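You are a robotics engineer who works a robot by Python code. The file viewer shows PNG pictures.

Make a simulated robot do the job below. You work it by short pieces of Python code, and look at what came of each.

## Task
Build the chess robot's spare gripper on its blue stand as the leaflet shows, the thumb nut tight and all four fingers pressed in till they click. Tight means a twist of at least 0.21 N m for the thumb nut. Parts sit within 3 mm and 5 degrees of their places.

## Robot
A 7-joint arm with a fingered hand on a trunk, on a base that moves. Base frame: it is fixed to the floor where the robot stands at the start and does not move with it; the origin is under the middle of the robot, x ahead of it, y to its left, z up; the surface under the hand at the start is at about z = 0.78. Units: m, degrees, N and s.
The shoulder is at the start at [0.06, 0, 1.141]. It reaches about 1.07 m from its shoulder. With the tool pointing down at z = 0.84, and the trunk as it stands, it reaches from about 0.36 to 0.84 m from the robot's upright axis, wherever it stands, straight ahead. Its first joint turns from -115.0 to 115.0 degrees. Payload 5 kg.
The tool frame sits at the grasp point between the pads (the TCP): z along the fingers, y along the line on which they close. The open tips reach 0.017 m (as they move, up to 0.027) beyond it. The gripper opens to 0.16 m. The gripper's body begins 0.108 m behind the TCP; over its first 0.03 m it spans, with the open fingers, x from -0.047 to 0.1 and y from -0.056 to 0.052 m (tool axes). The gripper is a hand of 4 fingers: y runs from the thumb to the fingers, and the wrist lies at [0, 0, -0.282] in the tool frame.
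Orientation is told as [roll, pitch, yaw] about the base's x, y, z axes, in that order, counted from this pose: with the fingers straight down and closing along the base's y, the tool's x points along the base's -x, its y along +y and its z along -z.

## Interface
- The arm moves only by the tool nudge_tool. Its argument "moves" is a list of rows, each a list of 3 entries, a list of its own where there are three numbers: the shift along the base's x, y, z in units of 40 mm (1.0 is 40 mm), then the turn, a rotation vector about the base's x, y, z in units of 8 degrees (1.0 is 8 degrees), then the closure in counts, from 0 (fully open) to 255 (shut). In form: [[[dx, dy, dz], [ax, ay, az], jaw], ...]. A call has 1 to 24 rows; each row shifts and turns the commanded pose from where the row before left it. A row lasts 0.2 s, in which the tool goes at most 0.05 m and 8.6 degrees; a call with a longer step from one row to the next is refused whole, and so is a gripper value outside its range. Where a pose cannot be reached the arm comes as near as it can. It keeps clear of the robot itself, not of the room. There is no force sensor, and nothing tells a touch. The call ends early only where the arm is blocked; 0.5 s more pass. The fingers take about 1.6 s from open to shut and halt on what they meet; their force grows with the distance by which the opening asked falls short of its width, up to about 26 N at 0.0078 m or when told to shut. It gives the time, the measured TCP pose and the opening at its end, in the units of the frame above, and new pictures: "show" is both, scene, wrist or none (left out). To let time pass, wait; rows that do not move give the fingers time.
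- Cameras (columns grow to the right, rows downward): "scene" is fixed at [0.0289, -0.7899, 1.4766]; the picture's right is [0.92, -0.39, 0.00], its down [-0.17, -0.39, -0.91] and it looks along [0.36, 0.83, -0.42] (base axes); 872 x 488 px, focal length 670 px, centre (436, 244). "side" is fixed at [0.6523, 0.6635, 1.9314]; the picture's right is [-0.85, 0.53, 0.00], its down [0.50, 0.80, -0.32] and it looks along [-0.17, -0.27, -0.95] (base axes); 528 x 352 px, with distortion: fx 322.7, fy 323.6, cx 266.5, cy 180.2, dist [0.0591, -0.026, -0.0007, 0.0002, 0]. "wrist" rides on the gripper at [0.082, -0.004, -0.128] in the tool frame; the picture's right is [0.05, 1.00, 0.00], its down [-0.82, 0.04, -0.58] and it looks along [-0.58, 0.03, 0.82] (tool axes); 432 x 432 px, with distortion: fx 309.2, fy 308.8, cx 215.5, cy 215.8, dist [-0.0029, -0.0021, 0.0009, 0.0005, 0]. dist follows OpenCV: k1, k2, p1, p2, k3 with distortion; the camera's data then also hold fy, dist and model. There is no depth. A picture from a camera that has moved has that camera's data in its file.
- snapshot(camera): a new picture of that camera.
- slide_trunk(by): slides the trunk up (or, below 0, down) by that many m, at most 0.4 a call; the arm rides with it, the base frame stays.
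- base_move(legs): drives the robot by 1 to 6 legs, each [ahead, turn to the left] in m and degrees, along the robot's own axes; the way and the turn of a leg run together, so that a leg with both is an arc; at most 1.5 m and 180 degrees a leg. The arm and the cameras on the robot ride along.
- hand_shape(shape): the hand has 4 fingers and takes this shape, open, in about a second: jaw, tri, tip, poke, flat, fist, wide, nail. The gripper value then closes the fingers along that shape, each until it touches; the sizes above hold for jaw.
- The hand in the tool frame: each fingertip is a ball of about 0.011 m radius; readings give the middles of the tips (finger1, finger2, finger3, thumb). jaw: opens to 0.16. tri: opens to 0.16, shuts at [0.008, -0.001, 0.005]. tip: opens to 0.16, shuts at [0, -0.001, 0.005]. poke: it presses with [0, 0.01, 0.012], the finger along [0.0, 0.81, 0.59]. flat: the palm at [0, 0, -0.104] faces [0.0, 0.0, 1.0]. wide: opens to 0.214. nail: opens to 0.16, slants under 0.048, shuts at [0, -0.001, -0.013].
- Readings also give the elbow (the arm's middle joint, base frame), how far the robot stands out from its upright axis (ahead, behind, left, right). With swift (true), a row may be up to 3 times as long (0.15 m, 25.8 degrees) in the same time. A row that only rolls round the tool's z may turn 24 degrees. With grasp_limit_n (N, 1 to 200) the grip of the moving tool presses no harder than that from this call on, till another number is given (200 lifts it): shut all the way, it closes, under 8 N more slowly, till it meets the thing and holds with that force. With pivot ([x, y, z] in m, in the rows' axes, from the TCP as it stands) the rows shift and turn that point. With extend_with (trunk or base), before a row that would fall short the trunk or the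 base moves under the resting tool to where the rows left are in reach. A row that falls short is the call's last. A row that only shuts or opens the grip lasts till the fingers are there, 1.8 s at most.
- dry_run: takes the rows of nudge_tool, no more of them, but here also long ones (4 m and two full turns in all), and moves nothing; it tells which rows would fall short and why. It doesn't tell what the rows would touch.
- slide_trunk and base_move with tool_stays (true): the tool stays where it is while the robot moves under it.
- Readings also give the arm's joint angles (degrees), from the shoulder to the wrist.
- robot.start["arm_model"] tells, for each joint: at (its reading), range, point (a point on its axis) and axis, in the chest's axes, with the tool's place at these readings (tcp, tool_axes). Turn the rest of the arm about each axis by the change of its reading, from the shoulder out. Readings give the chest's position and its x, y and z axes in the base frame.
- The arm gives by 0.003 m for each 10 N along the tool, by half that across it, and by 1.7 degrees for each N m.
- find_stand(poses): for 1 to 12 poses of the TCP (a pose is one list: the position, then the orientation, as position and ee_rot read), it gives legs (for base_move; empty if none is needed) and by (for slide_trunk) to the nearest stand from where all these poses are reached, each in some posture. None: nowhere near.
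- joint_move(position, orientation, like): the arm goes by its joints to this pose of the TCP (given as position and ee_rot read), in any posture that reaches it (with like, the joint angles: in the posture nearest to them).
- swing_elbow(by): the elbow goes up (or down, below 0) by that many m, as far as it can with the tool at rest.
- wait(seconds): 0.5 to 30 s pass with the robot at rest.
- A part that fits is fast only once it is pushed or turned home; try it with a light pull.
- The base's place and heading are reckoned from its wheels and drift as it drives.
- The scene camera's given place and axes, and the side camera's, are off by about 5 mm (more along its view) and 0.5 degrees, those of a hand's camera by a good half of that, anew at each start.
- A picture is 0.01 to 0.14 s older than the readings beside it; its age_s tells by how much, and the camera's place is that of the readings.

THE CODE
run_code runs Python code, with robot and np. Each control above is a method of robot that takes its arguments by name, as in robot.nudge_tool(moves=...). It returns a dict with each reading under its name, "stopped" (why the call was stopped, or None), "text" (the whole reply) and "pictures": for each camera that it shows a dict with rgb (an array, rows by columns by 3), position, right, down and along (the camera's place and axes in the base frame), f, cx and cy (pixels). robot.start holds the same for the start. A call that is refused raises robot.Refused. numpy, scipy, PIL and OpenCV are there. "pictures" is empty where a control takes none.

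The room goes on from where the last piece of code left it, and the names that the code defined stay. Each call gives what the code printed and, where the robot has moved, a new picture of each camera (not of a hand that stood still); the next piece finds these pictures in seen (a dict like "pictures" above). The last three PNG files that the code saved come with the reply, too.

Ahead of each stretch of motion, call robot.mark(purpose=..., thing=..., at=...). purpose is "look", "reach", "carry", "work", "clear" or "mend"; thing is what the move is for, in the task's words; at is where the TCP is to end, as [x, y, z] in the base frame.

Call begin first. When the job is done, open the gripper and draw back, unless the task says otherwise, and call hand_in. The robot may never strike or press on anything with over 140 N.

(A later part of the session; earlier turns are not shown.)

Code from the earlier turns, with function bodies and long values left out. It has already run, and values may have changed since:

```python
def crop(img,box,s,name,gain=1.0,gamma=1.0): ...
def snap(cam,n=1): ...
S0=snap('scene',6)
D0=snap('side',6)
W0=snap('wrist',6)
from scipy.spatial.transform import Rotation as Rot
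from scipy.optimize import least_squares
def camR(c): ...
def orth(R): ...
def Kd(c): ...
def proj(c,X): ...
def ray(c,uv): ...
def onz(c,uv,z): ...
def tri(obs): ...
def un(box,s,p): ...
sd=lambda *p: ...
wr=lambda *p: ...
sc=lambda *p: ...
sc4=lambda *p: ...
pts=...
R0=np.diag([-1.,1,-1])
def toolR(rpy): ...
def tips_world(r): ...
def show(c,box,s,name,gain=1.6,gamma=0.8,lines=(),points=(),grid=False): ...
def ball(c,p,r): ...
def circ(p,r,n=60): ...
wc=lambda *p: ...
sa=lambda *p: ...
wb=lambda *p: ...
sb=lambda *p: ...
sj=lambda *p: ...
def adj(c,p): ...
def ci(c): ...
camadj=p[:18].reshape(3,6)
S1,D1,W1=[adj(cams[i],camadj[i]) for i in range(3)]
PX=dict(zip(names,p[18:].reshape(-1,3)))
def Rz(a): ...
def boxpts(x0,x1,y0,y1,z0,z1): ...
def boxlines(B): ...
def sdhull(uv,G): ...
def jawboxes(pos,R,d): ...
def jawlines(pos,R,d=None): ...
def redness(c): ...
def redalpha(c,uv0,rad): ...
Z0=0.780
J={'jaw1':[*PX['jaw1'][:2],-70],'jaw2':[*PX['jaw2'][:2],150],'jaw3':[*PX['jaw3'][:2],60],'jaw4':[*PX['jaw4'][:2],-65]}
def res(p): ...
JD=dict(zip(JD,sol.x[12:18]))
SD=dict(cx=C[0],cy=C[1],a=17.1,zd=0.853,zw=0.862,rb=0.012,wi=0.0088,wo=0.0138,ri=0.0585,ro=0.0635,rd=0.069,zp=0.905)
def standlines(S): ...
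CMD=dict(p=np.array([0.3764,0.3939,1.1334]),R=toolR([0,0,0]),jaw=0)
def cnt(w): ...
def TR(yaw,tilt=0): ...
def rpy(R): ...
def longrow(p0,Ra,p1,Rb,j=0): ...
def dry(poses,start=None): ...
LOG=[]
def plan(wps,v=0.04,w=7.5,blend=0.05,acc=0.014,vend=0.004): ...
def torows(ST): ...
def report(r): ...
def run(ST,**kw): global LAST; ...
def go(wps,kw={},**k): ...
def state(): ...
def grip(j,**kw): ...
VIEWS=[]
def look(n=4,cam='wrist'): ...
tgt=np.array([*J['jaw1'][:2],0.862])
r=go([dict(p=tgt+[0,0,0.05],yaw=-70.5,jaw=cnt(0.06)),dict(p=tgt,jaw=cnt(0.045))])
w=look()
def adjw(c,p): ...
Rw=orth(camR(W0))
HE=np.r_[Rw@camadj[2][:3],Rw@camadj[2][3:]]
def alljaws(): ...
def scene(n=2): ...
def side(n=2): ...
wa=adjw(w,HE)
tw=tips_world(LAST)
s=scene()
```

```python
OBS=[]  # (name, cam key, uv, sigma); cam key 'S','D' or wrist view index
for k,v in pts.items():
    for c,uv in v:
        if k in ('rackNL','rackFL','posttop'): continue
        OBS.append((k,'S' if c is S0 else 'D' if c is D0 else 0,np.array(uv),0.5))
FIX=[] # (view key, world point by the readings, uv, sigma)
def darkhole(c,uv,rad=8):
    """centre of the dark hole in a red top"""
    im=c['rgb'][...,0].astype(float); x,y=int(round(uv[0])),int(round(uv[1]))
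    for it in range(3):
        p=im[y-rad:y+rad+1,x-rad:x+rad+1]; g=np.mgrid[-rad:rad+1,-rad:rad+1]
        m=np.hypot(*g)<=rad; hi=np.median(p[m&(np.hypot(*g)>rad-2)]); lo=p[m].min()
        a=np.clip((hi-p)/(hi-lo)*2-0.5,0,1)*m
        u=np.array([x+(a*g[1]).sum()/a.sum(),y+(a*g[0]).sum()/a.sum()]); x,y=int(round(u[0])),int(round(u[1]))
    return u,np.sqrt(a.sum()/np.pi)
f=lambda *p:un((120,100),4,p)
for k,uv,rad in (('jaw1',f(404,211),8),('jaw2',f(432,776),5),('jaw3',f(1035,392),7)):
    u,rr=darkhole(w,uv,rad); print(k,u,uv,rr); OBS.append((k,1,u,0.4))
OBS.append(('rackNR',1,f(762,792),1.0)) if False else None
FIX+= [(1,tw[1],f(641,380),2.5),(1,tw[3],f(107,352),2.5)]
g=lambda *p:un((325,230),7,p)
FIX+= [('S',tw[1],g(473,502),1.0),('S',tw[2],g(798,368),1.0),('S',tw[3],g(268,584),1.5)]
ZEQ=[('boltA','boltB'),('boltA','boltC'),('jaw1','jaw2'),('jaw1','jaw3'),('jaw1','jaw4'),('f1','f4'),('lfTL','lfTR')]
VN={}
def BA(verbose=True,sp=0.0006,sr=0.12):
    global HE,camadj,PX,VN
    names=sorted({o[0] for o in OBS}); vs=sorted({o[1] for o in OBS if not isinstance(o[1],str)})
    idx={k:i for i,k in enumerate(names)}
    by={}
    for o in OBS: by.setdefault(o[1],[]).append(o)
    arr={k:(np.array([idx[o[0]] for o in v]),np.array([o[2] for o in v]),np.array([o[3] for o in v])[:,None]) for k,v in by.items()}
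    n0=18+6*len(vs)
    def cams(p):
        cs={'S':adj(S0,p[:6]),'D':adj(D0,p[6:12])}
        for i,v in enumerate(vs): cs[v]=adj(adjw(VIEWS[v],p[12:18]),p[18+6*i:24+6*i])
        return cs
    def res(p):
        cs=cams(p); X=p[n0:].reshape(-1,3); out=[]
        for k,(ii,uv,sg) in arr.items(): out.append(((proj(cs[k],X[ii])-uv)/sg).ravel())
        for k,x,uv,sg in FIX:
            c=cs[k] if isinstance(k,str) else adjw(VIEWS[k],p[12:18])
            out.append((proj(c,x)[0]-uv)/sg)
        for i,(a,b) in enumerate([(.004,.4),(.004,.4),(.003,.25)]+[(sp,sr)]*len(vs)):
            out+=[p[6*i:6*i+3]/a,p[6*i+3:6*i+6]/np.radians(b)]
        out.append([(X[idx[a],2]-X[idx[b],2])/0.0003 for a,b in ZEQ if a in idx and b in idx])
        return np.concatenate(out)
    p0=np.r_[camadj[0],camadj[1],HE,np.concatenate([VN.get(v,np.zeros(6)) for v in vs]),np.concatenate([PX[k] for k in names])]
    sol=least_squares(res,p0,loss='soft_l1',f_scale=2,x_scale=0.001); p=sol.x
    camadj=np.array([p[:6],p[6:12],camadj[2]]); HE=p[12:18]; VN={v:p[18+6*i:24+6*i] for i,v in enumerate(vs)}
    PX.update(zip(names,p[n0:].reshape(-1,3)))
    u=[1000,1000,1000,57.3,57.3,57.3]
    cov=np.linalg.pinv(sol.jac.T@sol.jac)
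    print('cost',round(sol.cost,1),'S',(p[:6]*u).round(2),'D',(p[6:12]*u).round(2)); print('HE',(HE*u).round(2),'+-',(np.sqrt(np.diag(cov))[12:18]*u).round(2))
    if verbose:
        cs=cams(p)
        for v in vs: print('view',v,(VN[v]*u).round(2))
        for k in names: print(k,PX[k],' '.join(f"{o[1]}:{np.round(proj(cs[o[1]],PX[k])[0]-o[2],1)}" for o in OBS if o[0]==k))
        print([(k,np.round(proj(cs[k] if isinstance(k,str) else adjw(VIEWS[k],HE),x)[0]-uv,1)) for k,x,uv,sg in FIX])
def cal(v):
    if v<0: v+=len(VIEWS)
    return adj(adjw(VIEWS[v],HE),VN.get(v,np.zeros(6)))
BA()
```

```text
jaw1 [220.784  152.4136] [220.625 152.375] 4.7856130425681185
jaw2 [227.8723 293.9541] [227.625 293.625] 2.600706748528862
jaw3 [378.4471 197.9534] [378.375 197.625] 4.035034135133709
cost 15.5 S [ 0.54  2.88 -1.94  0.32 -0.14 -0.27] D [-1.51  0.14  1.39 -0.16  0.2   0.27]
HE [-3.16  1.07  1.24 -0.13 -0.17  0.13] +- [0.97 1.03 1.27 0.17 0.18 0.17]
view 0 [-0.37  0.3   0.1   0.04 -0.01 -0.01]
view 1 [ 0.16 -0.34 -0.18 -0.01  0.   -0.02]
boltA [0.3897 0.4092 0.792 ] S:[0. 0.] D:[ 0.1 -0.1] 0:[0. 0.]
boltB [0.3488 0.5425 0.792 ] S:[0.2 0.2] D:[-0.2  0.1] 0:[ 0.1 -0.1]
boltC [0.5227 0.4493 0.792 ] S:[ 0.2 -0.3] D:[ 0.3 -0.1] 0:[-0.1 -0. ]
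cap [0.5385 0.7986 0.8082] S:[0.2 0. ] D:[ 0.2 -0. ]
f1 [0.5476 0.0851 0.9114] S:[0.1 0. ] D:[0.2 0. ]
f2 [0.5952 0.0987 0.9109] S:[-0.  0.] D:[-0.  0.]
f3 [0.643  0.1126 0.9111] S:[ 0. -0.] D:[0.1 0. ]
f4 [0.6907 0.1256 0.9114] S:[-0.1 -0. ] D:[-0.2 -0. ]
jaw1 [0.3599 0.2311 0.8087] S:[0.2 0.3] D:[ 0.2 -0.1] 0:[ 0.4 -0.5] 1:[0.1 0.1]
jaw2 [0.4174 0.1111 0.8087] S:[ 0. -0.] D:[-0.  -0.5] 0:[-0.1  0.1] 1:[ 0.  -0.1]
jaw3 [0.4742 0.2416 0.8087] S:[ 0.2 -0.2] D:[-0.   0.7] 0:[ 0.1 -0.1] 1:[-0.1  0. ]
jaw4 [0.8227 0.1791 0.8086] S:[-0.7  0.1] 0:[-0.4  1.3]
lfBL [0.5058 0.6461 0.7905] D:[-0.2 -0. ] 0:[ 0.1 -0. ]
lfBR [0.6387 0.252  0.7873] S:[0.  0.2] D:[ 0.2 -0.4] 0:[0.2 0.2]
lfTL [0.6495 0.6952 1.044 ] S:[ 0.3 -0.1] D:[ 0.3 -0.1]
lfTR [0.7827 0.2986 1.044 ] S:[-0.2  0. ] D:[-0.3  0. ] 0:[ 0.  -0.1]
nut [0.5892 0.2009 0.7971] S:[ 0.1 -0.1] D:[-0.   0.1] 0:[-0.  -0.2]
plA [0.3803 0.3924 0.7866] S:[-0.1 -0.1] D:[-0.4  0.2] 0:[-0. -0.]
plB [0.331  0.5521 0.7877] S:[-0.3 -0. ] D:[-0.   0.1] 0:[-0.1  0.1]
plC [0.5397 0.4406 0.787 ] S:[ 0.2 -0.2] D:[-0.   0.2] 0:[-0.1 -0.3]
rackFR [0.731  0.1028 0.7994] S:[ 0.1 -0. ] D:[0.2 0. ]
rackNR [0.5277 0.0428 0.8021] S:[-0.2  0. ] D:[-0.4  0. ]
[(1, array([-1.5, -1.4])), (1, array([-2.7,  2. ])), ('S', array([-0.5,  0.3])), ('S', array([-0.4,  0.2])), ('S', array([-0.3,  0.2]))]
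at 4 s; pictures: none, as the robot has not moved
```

```python
CMD['roll']=0.0
def TR(yaw,tilt=0,roll=0): return Rz(yaw)@Rot.from_euler('y',tilt,degrees=True).as_matrix()@Rot.from_euler('x',roll,degrees=True).as_matrix()@R0
def state(): return np.r_[CMD['p'],CMD['yaw'],CMD['tilt'],CMD['jaw'],CMD['roll']]
def sR(s): return TR(s[3],s[4],s[6])
def plan(wps,v=0.04,w=7.5,blend=0.05,acc=0.014,vend=0.004):
    S=[state()]
    for q in wps:
        s=S[-1].copy()
        if 'p' in q: s[:3]=q['p']
        if 'dp' in q: s[:3]+=q['dp']
        for i,k in ((3,'yaw'),(4,'tilt'),(5,'jaw'),(6,'roll')):
            if k in q: s[i]=q[k]
        S.append(s)
    def dist(a,b): return max(np.linalg.norm(b[:3]-a[:3]),np.linalg.norm((b-a)[[3,4,6]])*v/w,1e-7)
    P=[S[0]]
    for i in range(1,len(S)-1):
        d0,d1=dist(S[i-1],S[i]),dist(S[i],S[i+1])
        b=wps[i-1].get('blend',blend)
        a=S[i]+(S[i-1]-S[i])*min(b/d0,0.5); c=S[i]+(S[i+1]-S[i])*min(b/d1,0.5)
        for t in np.linspace(0,1,15): P.append((1-t)**2*a+2*t*(1-t)*S[i]+t*t*c)
    P.append(S[-1]); P=np.array(P)
    s=np.r_[0,np.cumsum([dist(P[i],P[i+1]) for i in range(len(P)-1)])]; Lg=s[-1]
    u=np.linspace(0,Lg,400)
    vel=np.minimum(v,np.minimum(np.sqrt(vend**2+2*acc*u),np.sqrt(vend**2+2*acc*np.maximum(Lg-u,0))))
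    t=np.r_[0,np.cumsum(np.diff(u)/(0.5*(vel[1:]+vel[:-1])))]
    n=max(1,int(np.ceil(t[-1])))
    si=np.interp(np.linspace(0,t[-1],n+1)[1:],t,u)
    return np.stack([np.interp(si,s,P[:,k]) for k in range(7)],1)
def torows(ST,s0=None):
    s0=state() if s0 is None else s0
    p,R=s0[:3],sR(s0); rows=[]
    for s in ST:
        Q=sR(s); r=longrow(p,R,s[:3],Q,int(round(s[5])))
        rows.append([[float(x) for x in r[0]],[float(x) for x in r[1]],r[2]]); p,R=s[:3],Q
    return rows
def report(r):
    e=np.array(r['position'])-CMD['p']
    er=np.degrees(Rot.from_matrix(toolR(r['ee_rot'])@sR(state()).T).as_rotvec())
    print('t',r['clock'],'pos',r['position'],'rot',r['ee_rot'],'err mm',(e*1000).round(1),'deg',er.round(2),'w',r['width'],'stopped',r['stopped'])
    print('   tips',r['fingertips'][1],r['fingertips'][3],'joints',r['joint angles'],'chest',r['chest position'])
def run(ST,**kw):
    global LAST
    ST=np.array(ST,float)
    for i in range(0,len(ST),24):
        part=ST[i:i+24]
        r=robot.nudge_tool(moves=torows(part),**kw)
        s=part[-1]; CMD.update(p=s[:3].copy(),yaw=s[3],tilt=s[4],jaw=s[5],roll=s[6]); CMD['R']=sR(s)
        LAST=r; LOG.append((dict(CMD),r))
        report(r)
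        if r['stopped']: print(r['text']); break
    return r
def mark(purpose,thing,at): robot.mark(purpose=purpose,thing=thing,at=[round(float(x),4) for x in at])
S1=adj(S0,camadj[0]); D1=adj(D0,camadj[1])
data=[]
for k in J:
    for c,rad in ((S1,22),(cal(0),32),(cal(1),45)):
        if k=='jaw4' and rad!=32: continue
        G,q=redalpha(c,proj(c,PX[k]-[0,0,.013])[0],rad)
        data.append((k,c,G,np.clip((q+0.08)/0.36,0,1)))
def res(p):
    d=dict(zip(JD,p[12:18])); out=[]
    for k,c,G,a in data:
        i=list(J).index(k); x=p[3*i:3*i+3]
        s=np.min([sdhull(proj(c,B),G) for B in jawboxes(np.array([x[0],x[1],p[18]]),Rz(x[2]),d)],0)
        out.append(1/(1+np.exp(np.clip((s+p[19])/0.4,-30,30)))-a)
    return np.concatenate(out)
sol=least_squares(res,np.r_[np.ravel(list(J.values())),list(JD.values()),0.782,0],x_scale=np.r_[[.001,.001,2]*4,[.001]*7,.3])
print(sol.x[:12].reshape(4,3),dict(zip(JD,sol.x[12:18].round(4))),sol.x[18:])
for i,k in enumerate(J): J[k]=sol.x[3*i:3*i+3]
JD=dict(zip(JD,sol.x[12:18])); Z0=sol.x[18]
wa=cal(1)
show(wa,(120,100,432,320),4,'a.png',2.0,0.7,lines=alljaws()+[ball(wa,p,0.011) for p in tw])
PINCH=np.array([0,-0.002,0.005])
def tcp_for(P,yaw,tilt=0,roll=0,off=None): return np.array(P)-TR(yaw,tilt,roll)@(PINCH if off is None else off)
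yaw=J['jaw1'][2]
Pg=np.array([*J['jaw1'][:2],Z0+0.0215])+Rz(yaw)@[0.001,0,0]
print(Pg,tcp_for(Pg,yaw,0,3))
if abs(Z0-0.782)<0.002 and abs(yaw+70.5)<3:
    r=go([dict(p=tcp_for(Pg,yaw,0,3),yaw=yaw,roll=3,jaw=cnt(0.032))],v=0.02,acc=0.006,vend=0.002)
    w=look(); wa=cal(-1); tw=tips_world(LAST)
    show(wa,(130,120,310,290),6,'b.png',2.0,0.7,lines=alljaws()+[ball(wa,p,0.011) for p in tw])
    s=scene(); show(s,(340,280,465,380),8,'c.png',2.0,0.7,lines=[ball(s,p,0.011) for p in tw])
```

```text
[[  0.3596   0.2311 -71.0494]
 [  0.4171   0.1114 143.1682]
 [  0.474    0.2418  60.6533]
 [  0.8209   0.177  -57.0222]] {'lt': np.float64(0.02), 'wt': np.float64(0.0166), 'ht': np.float64(0.0267), 'lf': np.float64(0.0358), 'wf': np.float64(0.0161), 'hf': np.float64(0.0082)} [ 0.782  -0.0587]
[0.36   0.2301 0.8035] [0.3616 0.2307 0.8086]
6 rows
t 5.7 pos [0.3624, 0.2317, 0.8089] rot [2.9, -0.1, -70.9] err mm [0.8 1.  0.3] deg [-0.13  0.06  0.15] w 0.0308 stopped None
   tips [0.0005, 0.0275, 0.0071] [0.0001, -0.0285, 0.0038] joints [-33.9, 29.4, 4.6, 135.3, -18.4, 15.0, 29.1] chest [0.0009, 0.0007, 1.1412]
at 6 s; pictures: scene, wrist, side, a.png, b.png, c.png
```

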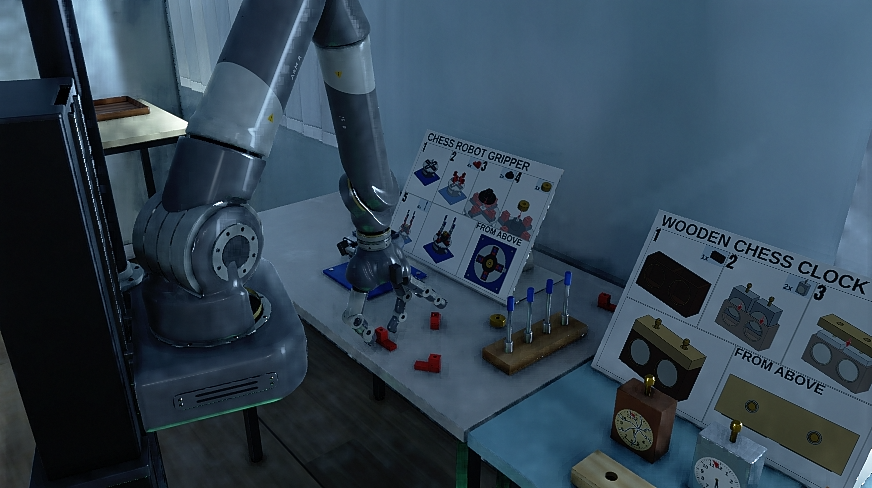

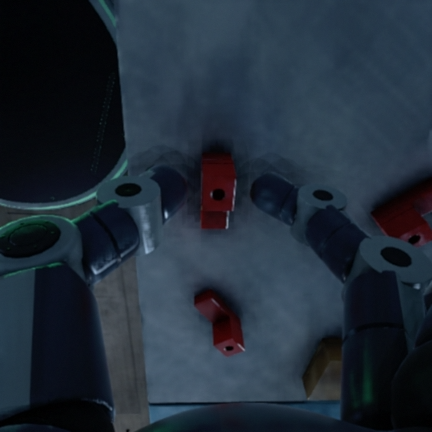

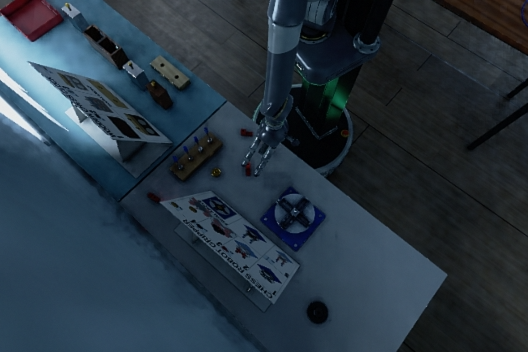

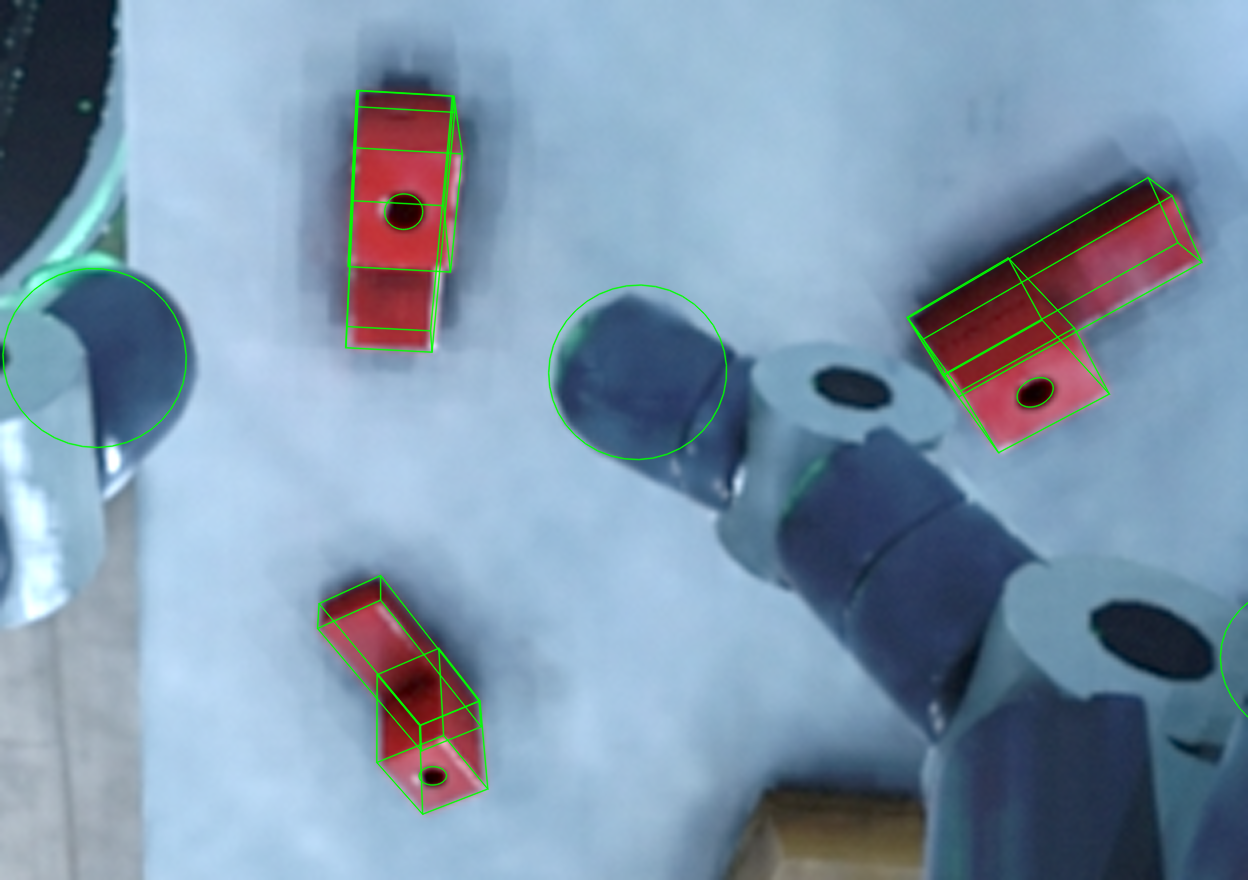

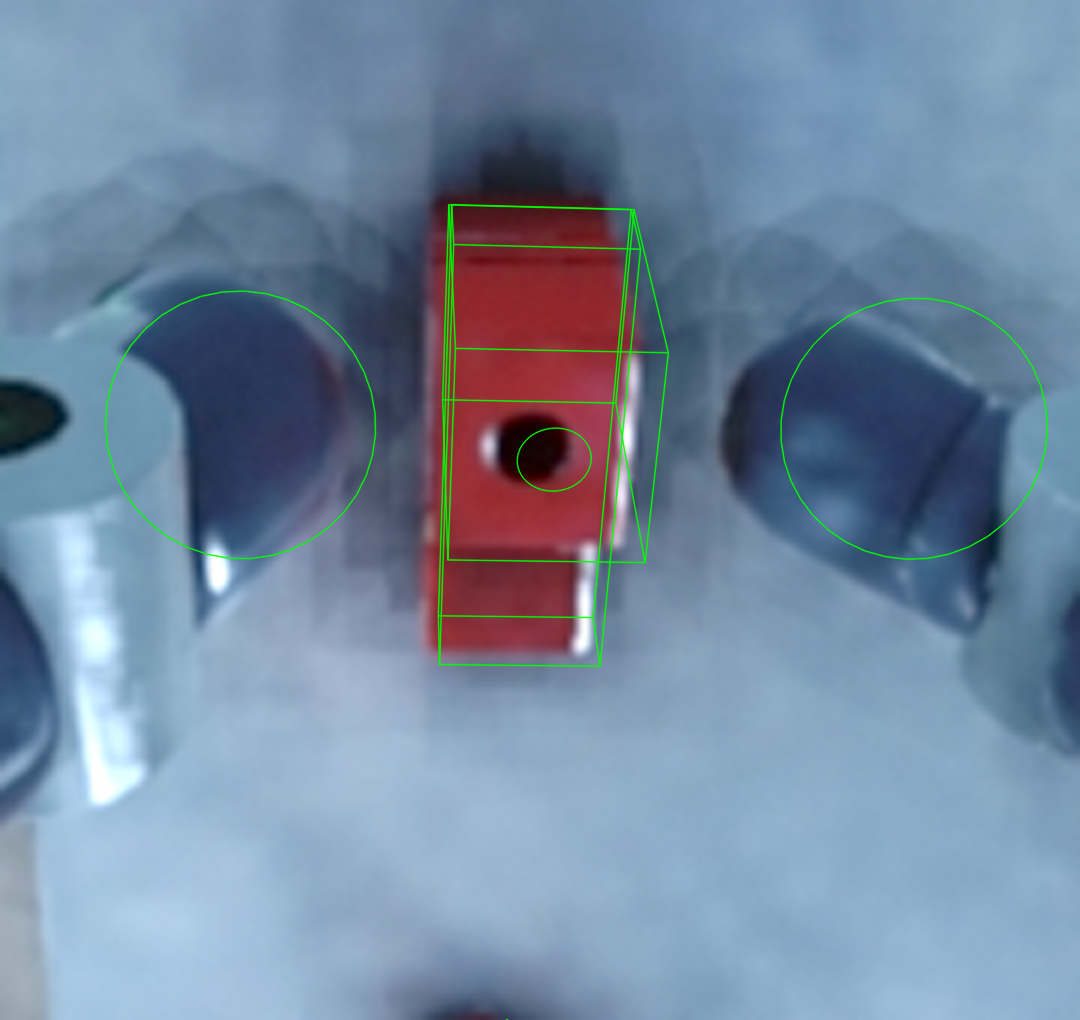

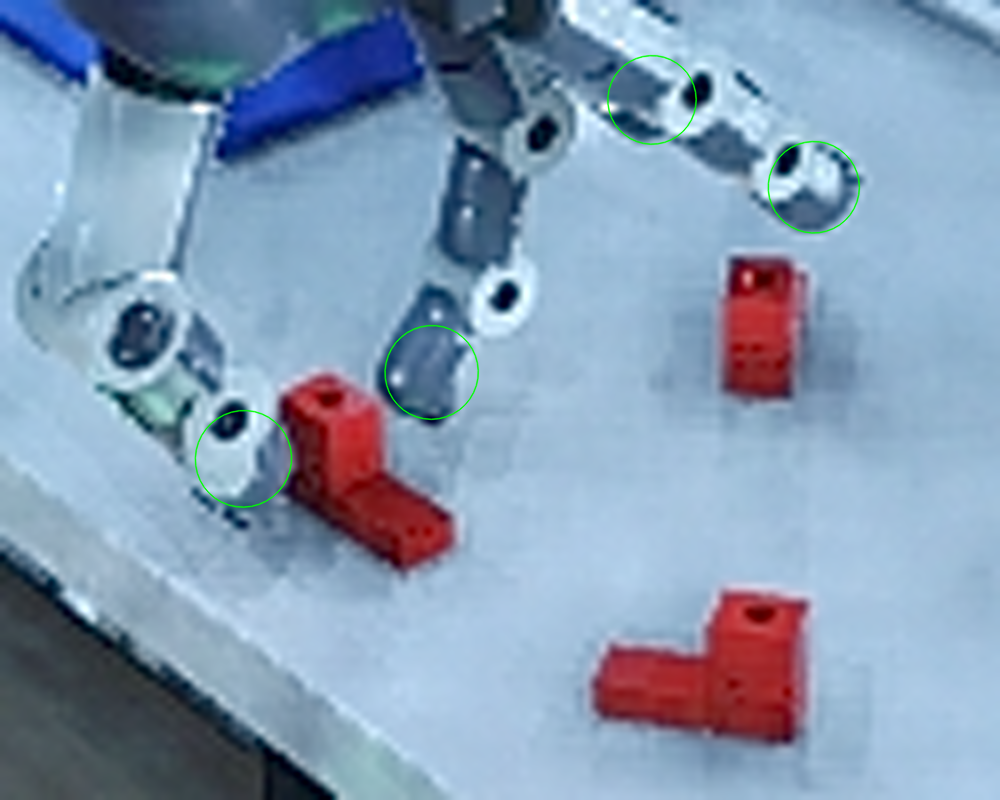

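```python
for k,rad in (('jaw1',10),('jaw2',5)):
    u,rr=darkhole(w,proj(wa,PX[k])[0]-[2,1],rad); print(k,u,rr); OBS.append((k,2,u,0.4))
FIX=[f_ for f_ in FIX if f_[0]=='S']
g=lambda *p:un((340,280),8,p)
FIX+=[('S',tw[1],g(428,374),1.5),('S',tw[2],g(812,188),1.5)]
BA()
r=grip(255,grasp_limit_n=15)
w=look(); wa=cal(-1); tw=tips_world(LAST)
show(wa,(130,120,310,290),6,'b.png',2.0,0.7,lines=alljaws()+[ball(wa,p,0.011) for p in tw])
s=scene(); show(s,(340,280,465,380),8,'c.png',2.0,0.7,lines=[ball(s,p,0.011) for p in tw])
```

```text
jaw1 [218.1642 194.2506] 6.08727336883701
jaw2 [228.9946 347.9041] 2.8957909538434037
cost 14.3 S [ 1.05  2.84 -1.73  0.3  -0.17 -0.23] D [-0.98  1.24  1.76 -0.08  0.19  0.34]
HE [-0.14 -0.33  1.99 -0.21 -0.21  0.05] +- [1.28 1.75 1.33 0.18 0.19 0.17]
view 0 [-0.11  0.15  0.1   0.02 -0.07 -0.  ]
view 1 [-0.72 -0.19 -0.25  0.01  0.1  -0.07]
view 2 [ 0.57  0.    0.1   0.   -0.05  0.03]
boltA [0.3903 0.4112 0.7907] S:[0. 0.] D:[ 0.1 -0.1] 0:[0.  0.1]
boltB [0.3493 0.5444 0.7907] S:[0.2 0.3] D:[-0.2  0.1] 0:[ 0.1 -0.1]
boltC [0.5235 0.4516 0.7906] S:[ 0.1 -0.2] D:[ 0.3 -0. ] 0:[-0.1 -0. ]
cap [0.539  0.8011 0.807 ] S:[0.1 0. ] D:[ 0.2 -0. ]
f1 [0.5489 0.087  0.9103] S:[0.1 0. ] D:[0.2 0. ]
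f2 [0.5965 0.1007 0.9099] S:[-0.  0.] D:[-0.  0.]
f3 [0.6445 0.1146 0.91  ] S:[ 0. -0.] D:[0.1 0. ]
f4 [0.6922 0.1277 0.9103] S:[-0.1  0. ] D:[-0.2 -0. ]
jaw1 [0.3609 0.2329 0.8074] S:[0.3 0.3] D:[ 0.2 -0.1] 0:[ 0.3 -0.2] 1:[-0.1 -0. ] 2:[0.1 0.1]
jaw2 [0.4185 0.1128 0.8074] S:[ 0.1 -0. ] D:[-0.  -0.6] 0:[-0.   0.2] 1:[-0.1 -0.1] 2:[ 0. -0.]
jaw3 [0.4751 0.2434 0.8074] S:[ 0.1 -0.1] D:[0.  0.6] 0:[ 0.  -0.1] 1:[-0.1  0. ]
jaw4 [0.8246 0.1811 0.8073] S:[-0.6  0.2] 0:[-0.3  1.1]
lfBL [0.5063 0.6484 0.7888] D:[-0.2 -0. ] 0:[ 0.1 -0. ]
lfBR [0.64   0.254  0.7861] S:[0.1 0.1] D:[ 0.2 -0.4] 0:[0.2 0.2]
lfTL [0.6501 0.6975 1.0433] S:[ 0.3 -0.2] D:[ 0.3 -0.1]
lfTR [0.7841 0.3011 1.0433] S:[-0.2 -0. ] D:[-0.3  0.1] 0:[-0.1 -0.1]
nut [0.5905 0.2028 0.7959] S:[ 0.1 -0.1] D:[-0.   0.1] 0:[-0.  -0.2]
plA [0.381  0.3944 0.7852] S:[-0.2 -0.1] D:[-0.3  0.2] 0:[-0. -0.]
plB [0.3314 0.554  0.7864] S:[-0.3  0. ] D:[-0.  0.] 0:[-0.1  0.1]
plC [0.5406 0.4428 0.7857] S:[ 0.1 -0.2] D:[-0.   0.2] 0:[-0.1 -0.2]
rackFR [0.7327 0.1049 0.7981] S:[ 0.1 -0. ] D:[0.2 0. ]
rackNR [0.5291 0.0447 0.8007] S:[-0.2  0. ] D:[-0.4  0. ]
[('S', array([-0.6,  0.2])), ('S', array([-0.5,  0.2])), ('S', array([-0.4,  0.2])), ('S', array([ 0.3, -0.3])), ('S', array([ 0.1, -0.2]))]
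t 7.4 pos [0.3624, 0.2315, 0.8089] rot [2.9, -0.1, -70.9] err mm [0.8 0.8 0.3] deg [-0.13  0.06  0.15] w 0.0115 stopped None
   tips [-0.0004, 0.0129, 0.0056] [-0.0003, -0.0189, 0.0043] joints [-33.9, 29.4, 4.6, 135.3, -18.4, 15.0, 29.1] chest [0.001, 0.0006, 1.1412]
at 7 s; pictures: scene, wrist, side, b.png, c.png
```

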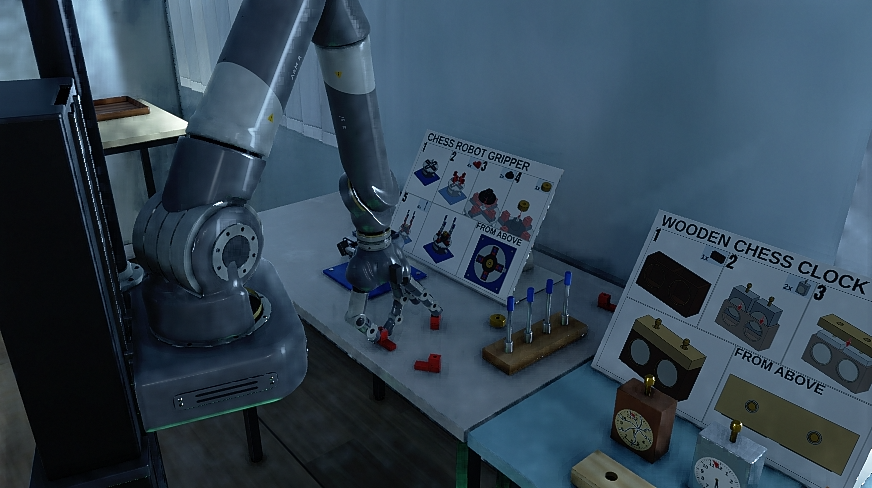

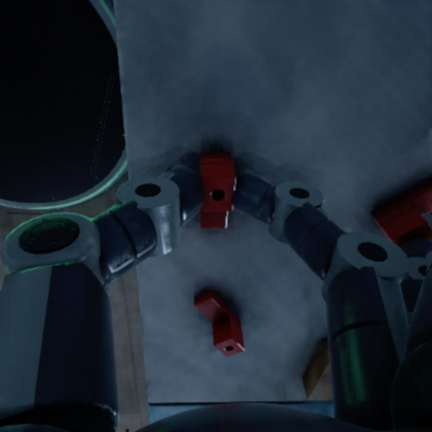

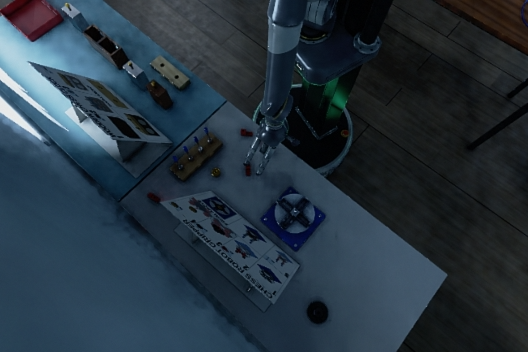

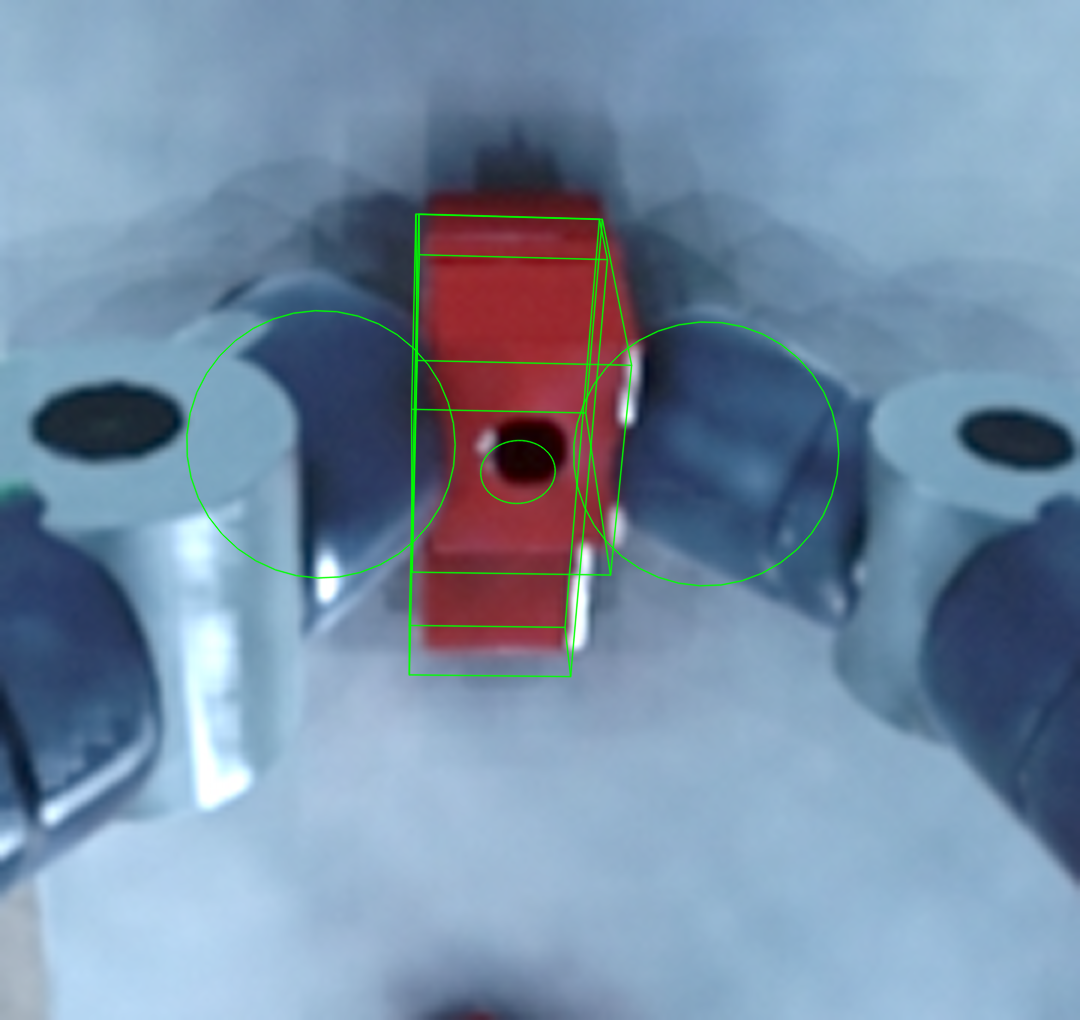

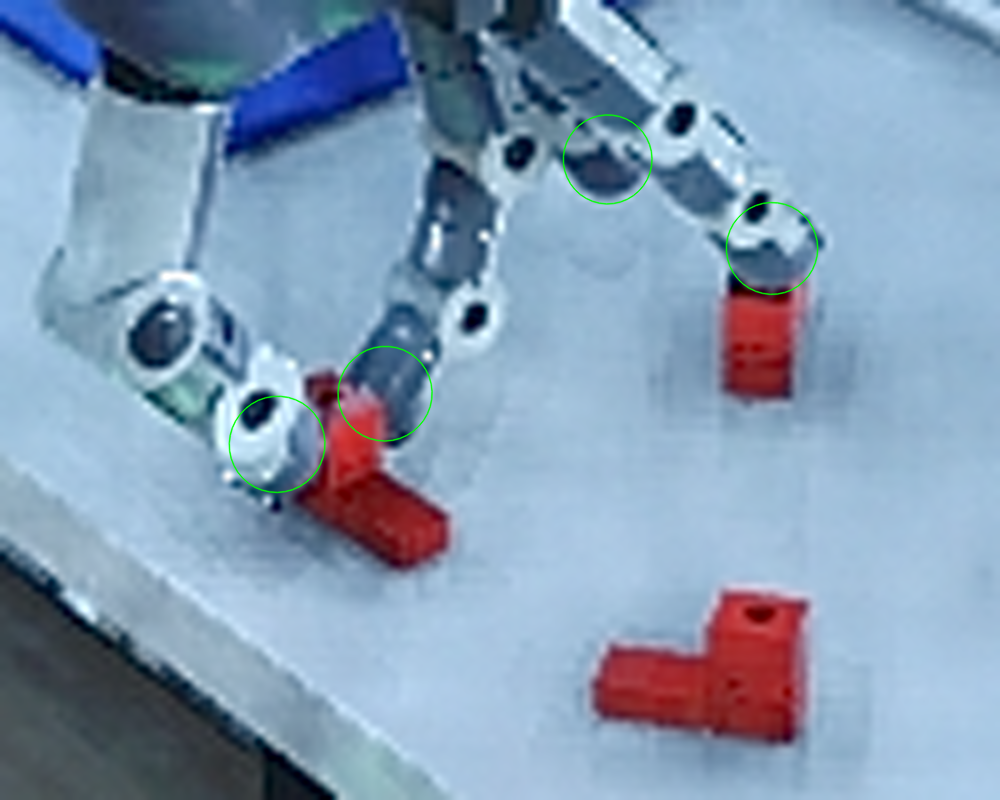

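```python
print(LAST['fingertips']); print(tw)
def jawfit(c,pos,R,free='xyYaw',prior=None,rad=50,mask=None,d=None,verbose=True):
    """fit the jaw's pose to its outline; the changes are in the jaw's own axes"""
    d=d or JD
    ctr=proj(c,pos+R@[0.008,0,0.013])[0]
    G,q=redalpha(c,ctr,rad); a=np.clip((q+0.08)/0.36,0,1)
    im=c['rgb'][G[:,1].astype(int),G[:,0].astype(int)]
    wgt=np.ones(len(a))
    if mask is not None: wgt*=mask(G)
    bright=(im.min(1)>75)&(im[:,0]>0.85*im[:,1]); a=np.where(bright,np.maximum(a,0.9),a)
    sg=np.array(prior if prior is not None else [.01,.01,1e-5,1e-3,1e-3,10])
    def pose(p):
        Q=R@Rot.from_rotvec(np.radians(p[3:])).as_matrix(); piv=np.array([0,0,0.02])
        return pos+R@(p[:3]+piv)-Q@piv,Q
    def res(x):
        p=x*sg
        s=np.min([sdhull(proj(c,B),G) for B in jawboxes(*pose(p),d)],0)
        return np.r_[(1/(1+np.exp(np.clip(s/0.45,-30,30)))-a)*wgt/0.5,x]
    sol=least_squares(res,np.zeros(6),loss='soft_l1',x_scale='jac'); p=sol.x*sg
    if verbose: print('jawfit change',(p[:3]*1000).round(2),p[3:].round(2),'cost',round(sol.cost,1))
    return pose(p)
def tipmask(c,r):
    tw=tips_world(r); cs=proj(c,tw[[1,3]])
    def m(G): return np.where((np.abs(G[:,1]-cs[:,1].mean())<15),0.0,1.0)
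    return m
def heading(R): return np.degrees(np.arctan2(R[1,0],R[0,0]))
def toolpose(v):
    """tool pose that belongs to calibrated view v"""
    c=VIEWS[v]; r=c['r']; return np.array(r['position']),toolR(r['ee_rot'])
Z0=0.7812
pos,R=jawfit(wa,np.array([0.361,0.2329,Z0]),Rz(-71),mask=tipmask(wa,LAST))
print(pos,heading(R))
def tocam(c,pos,R):
    Rc=orth(camR(c)); return Rc@(pos-c['position']),Rc@R
def fromcam(c,pc,Rq):
    Rc=orth(camR(c)); return Rc.T@pc+c['position'],Rc.T@Rq
HELD=tocam(wa,pos,R); WG=w
show(wa,(170,130,270,250),8,'a.png',2.0,0.7,lines=jawlines(pos,R))
off=pos-np.array(LAST['position']); print('jaw origin - tcp',off)
SD.update(cx=0.4364,cy=0.4980,zw=0.870,zd=0.861,zp=0.909)
RH=0.0475
def seat(k): 
    a=SD['a']+90*k
    return np.array([SD['cx'],SD['cy'],SD['zd']])+Rz(a)@[RH,0,0],a-180
sp,sa_=seat(1); dy=sa_-heading(R); print(sp,sa_,dy)
tp=sp-Rz(dy)@off
mark('carry','first red jaw into the left channel',tp)
r=go([dict(dp=[0,0,0.11]),dict(p=tp+[0,0,0.06],yaw=CMD['yaw']+dy),dict(p=tp+[0,0,0.03])],blend=0.04)
w=look(); wa=cal(-1); pos,R=fromcam(wa,*HELD)
show(wa,(100,80,340,320),4.5,'b.png',2.0,0.7,lines=jawlines(pos,R)+standlines(SD))
```

```text
[[0.0298, 0.109, -0.0034], [-0.0004, 0.0129, 0.0056], [-0.0295, 0.1099, -0.0031], [-0.0003, -0.0189, 0.0043]]
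[[0.4553 0.2952 0.8178]
 [0.375  0.2354 0.804 ]
 [0.4756 0.2395 0.8176]
 [0.3449 0.2251 0.8036]]
jawfit change [-1.   -1.26  0.  ] [-0.  -0.   0.2] cost 64.7
[0.3595 0.2334 0.7812] -70.80220958039747
jaw origin - tcp [-0.0029  0.0019 -0.0277]
[0.4224 0.5434 0.861 ] -72.9 -2.097790419602532
14 rows
t 10.7 pos [0.4261, 0.5416, 0.9194] rot [2.9, -0.3, -73.1] err mm [0.8 0.2 0.7] deg [-0.32  0.01  0.05] w 0.0 stopped None
   tips [-0.0001, 0.0061, 0.0056] [-0.0006, -0.0114, 0.0036] joints [-50.1, 44.4, 10.4, 80.8, -28.8, 63.0, 30.4] chest [0.0009, 0.0007, 1.1412]
at 11 s; pictures: scene, wrist, side, a.png, b.png
```

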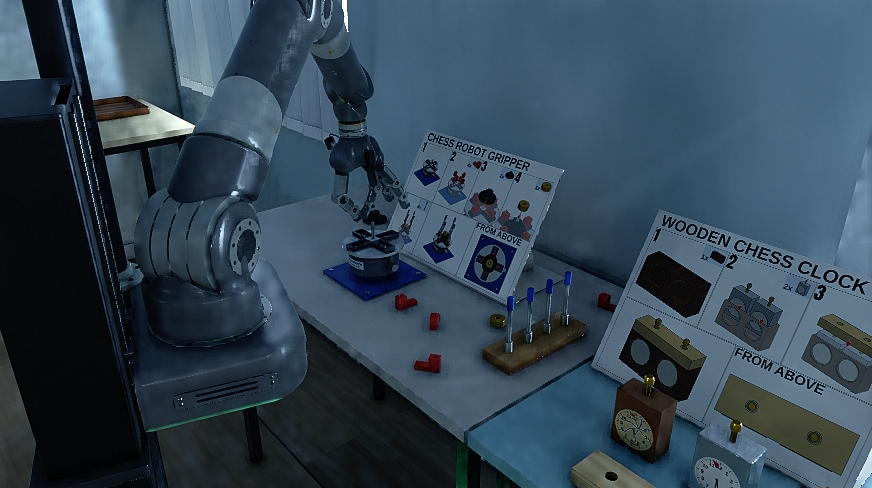

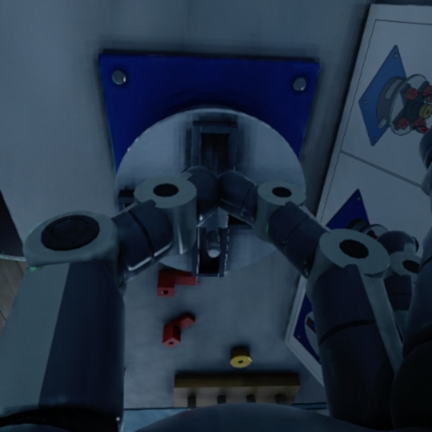

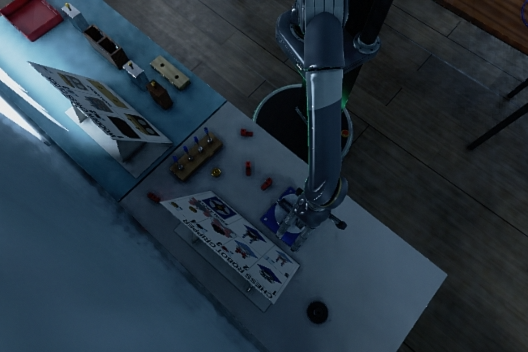

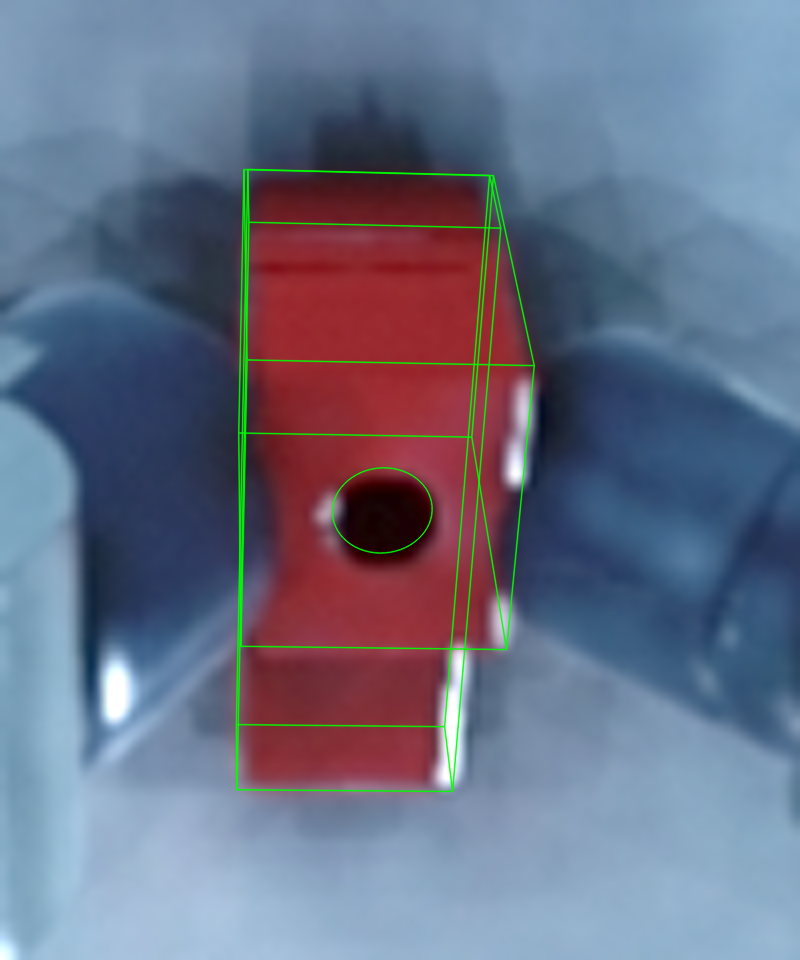

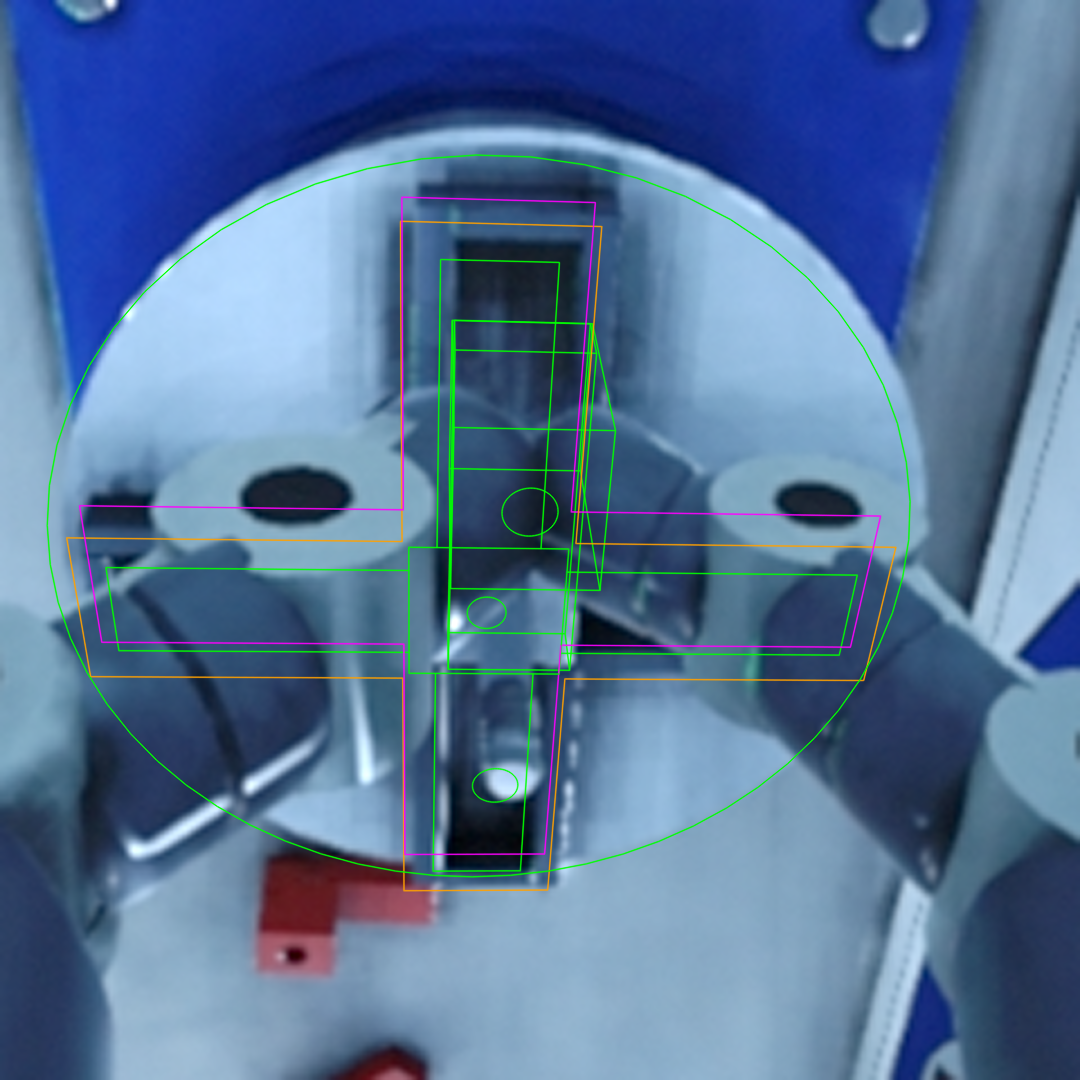

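```python
print(LAST['text']); tw=tips_world(LAST)
s=scene(4); show(s,(320,150,420,270),9,'a.png',2.0,0.7,lines=[ball(s,p,0.011) for p in tw])
show(w,(150,100,290,290),6,'b.png',2.4,0.7)
show(w,(80,30,340,130),4.5,'c.png',2.0,0.7)
```

```text
clock: 10.7
position: [0.4261, 0.5416, 0.9194]
ee_rot: [2.9, -0.3, -73.1]
width: 0.0
shape: tip
fingertips: [[0.03, 0.0998, 0.0029], [-0.0001, 0.0061, 0.0056], [-0.0303, 0.099, 0.0028], [-0.0006, -0.0114, 0.0036]]
joint angles: [-50.1, 44.4, 10.4, 80.8, -28.8, 63.0, 30.4]
elbow: [0.2486, 0.2321, 1.3899]
joints allow a turn about the tool's z of: [220.0, -220.0]
trunk travel left (down, up): [-0.75, 0.24]
robot x, y, heading: [0.0018, -0.0011, -0.0]
stands out: [0.544, 0.302, 0.644, 0.345]
chest position: [0.0009, 0.0007, 1.1412]
chest axes: [[1.0, 0.0, 0.0], [0.0, 1.0, -0.0003], [0.0, 0.0003, 1.0]]
at 11 s; pictures: a.png, b.png, c.png
```

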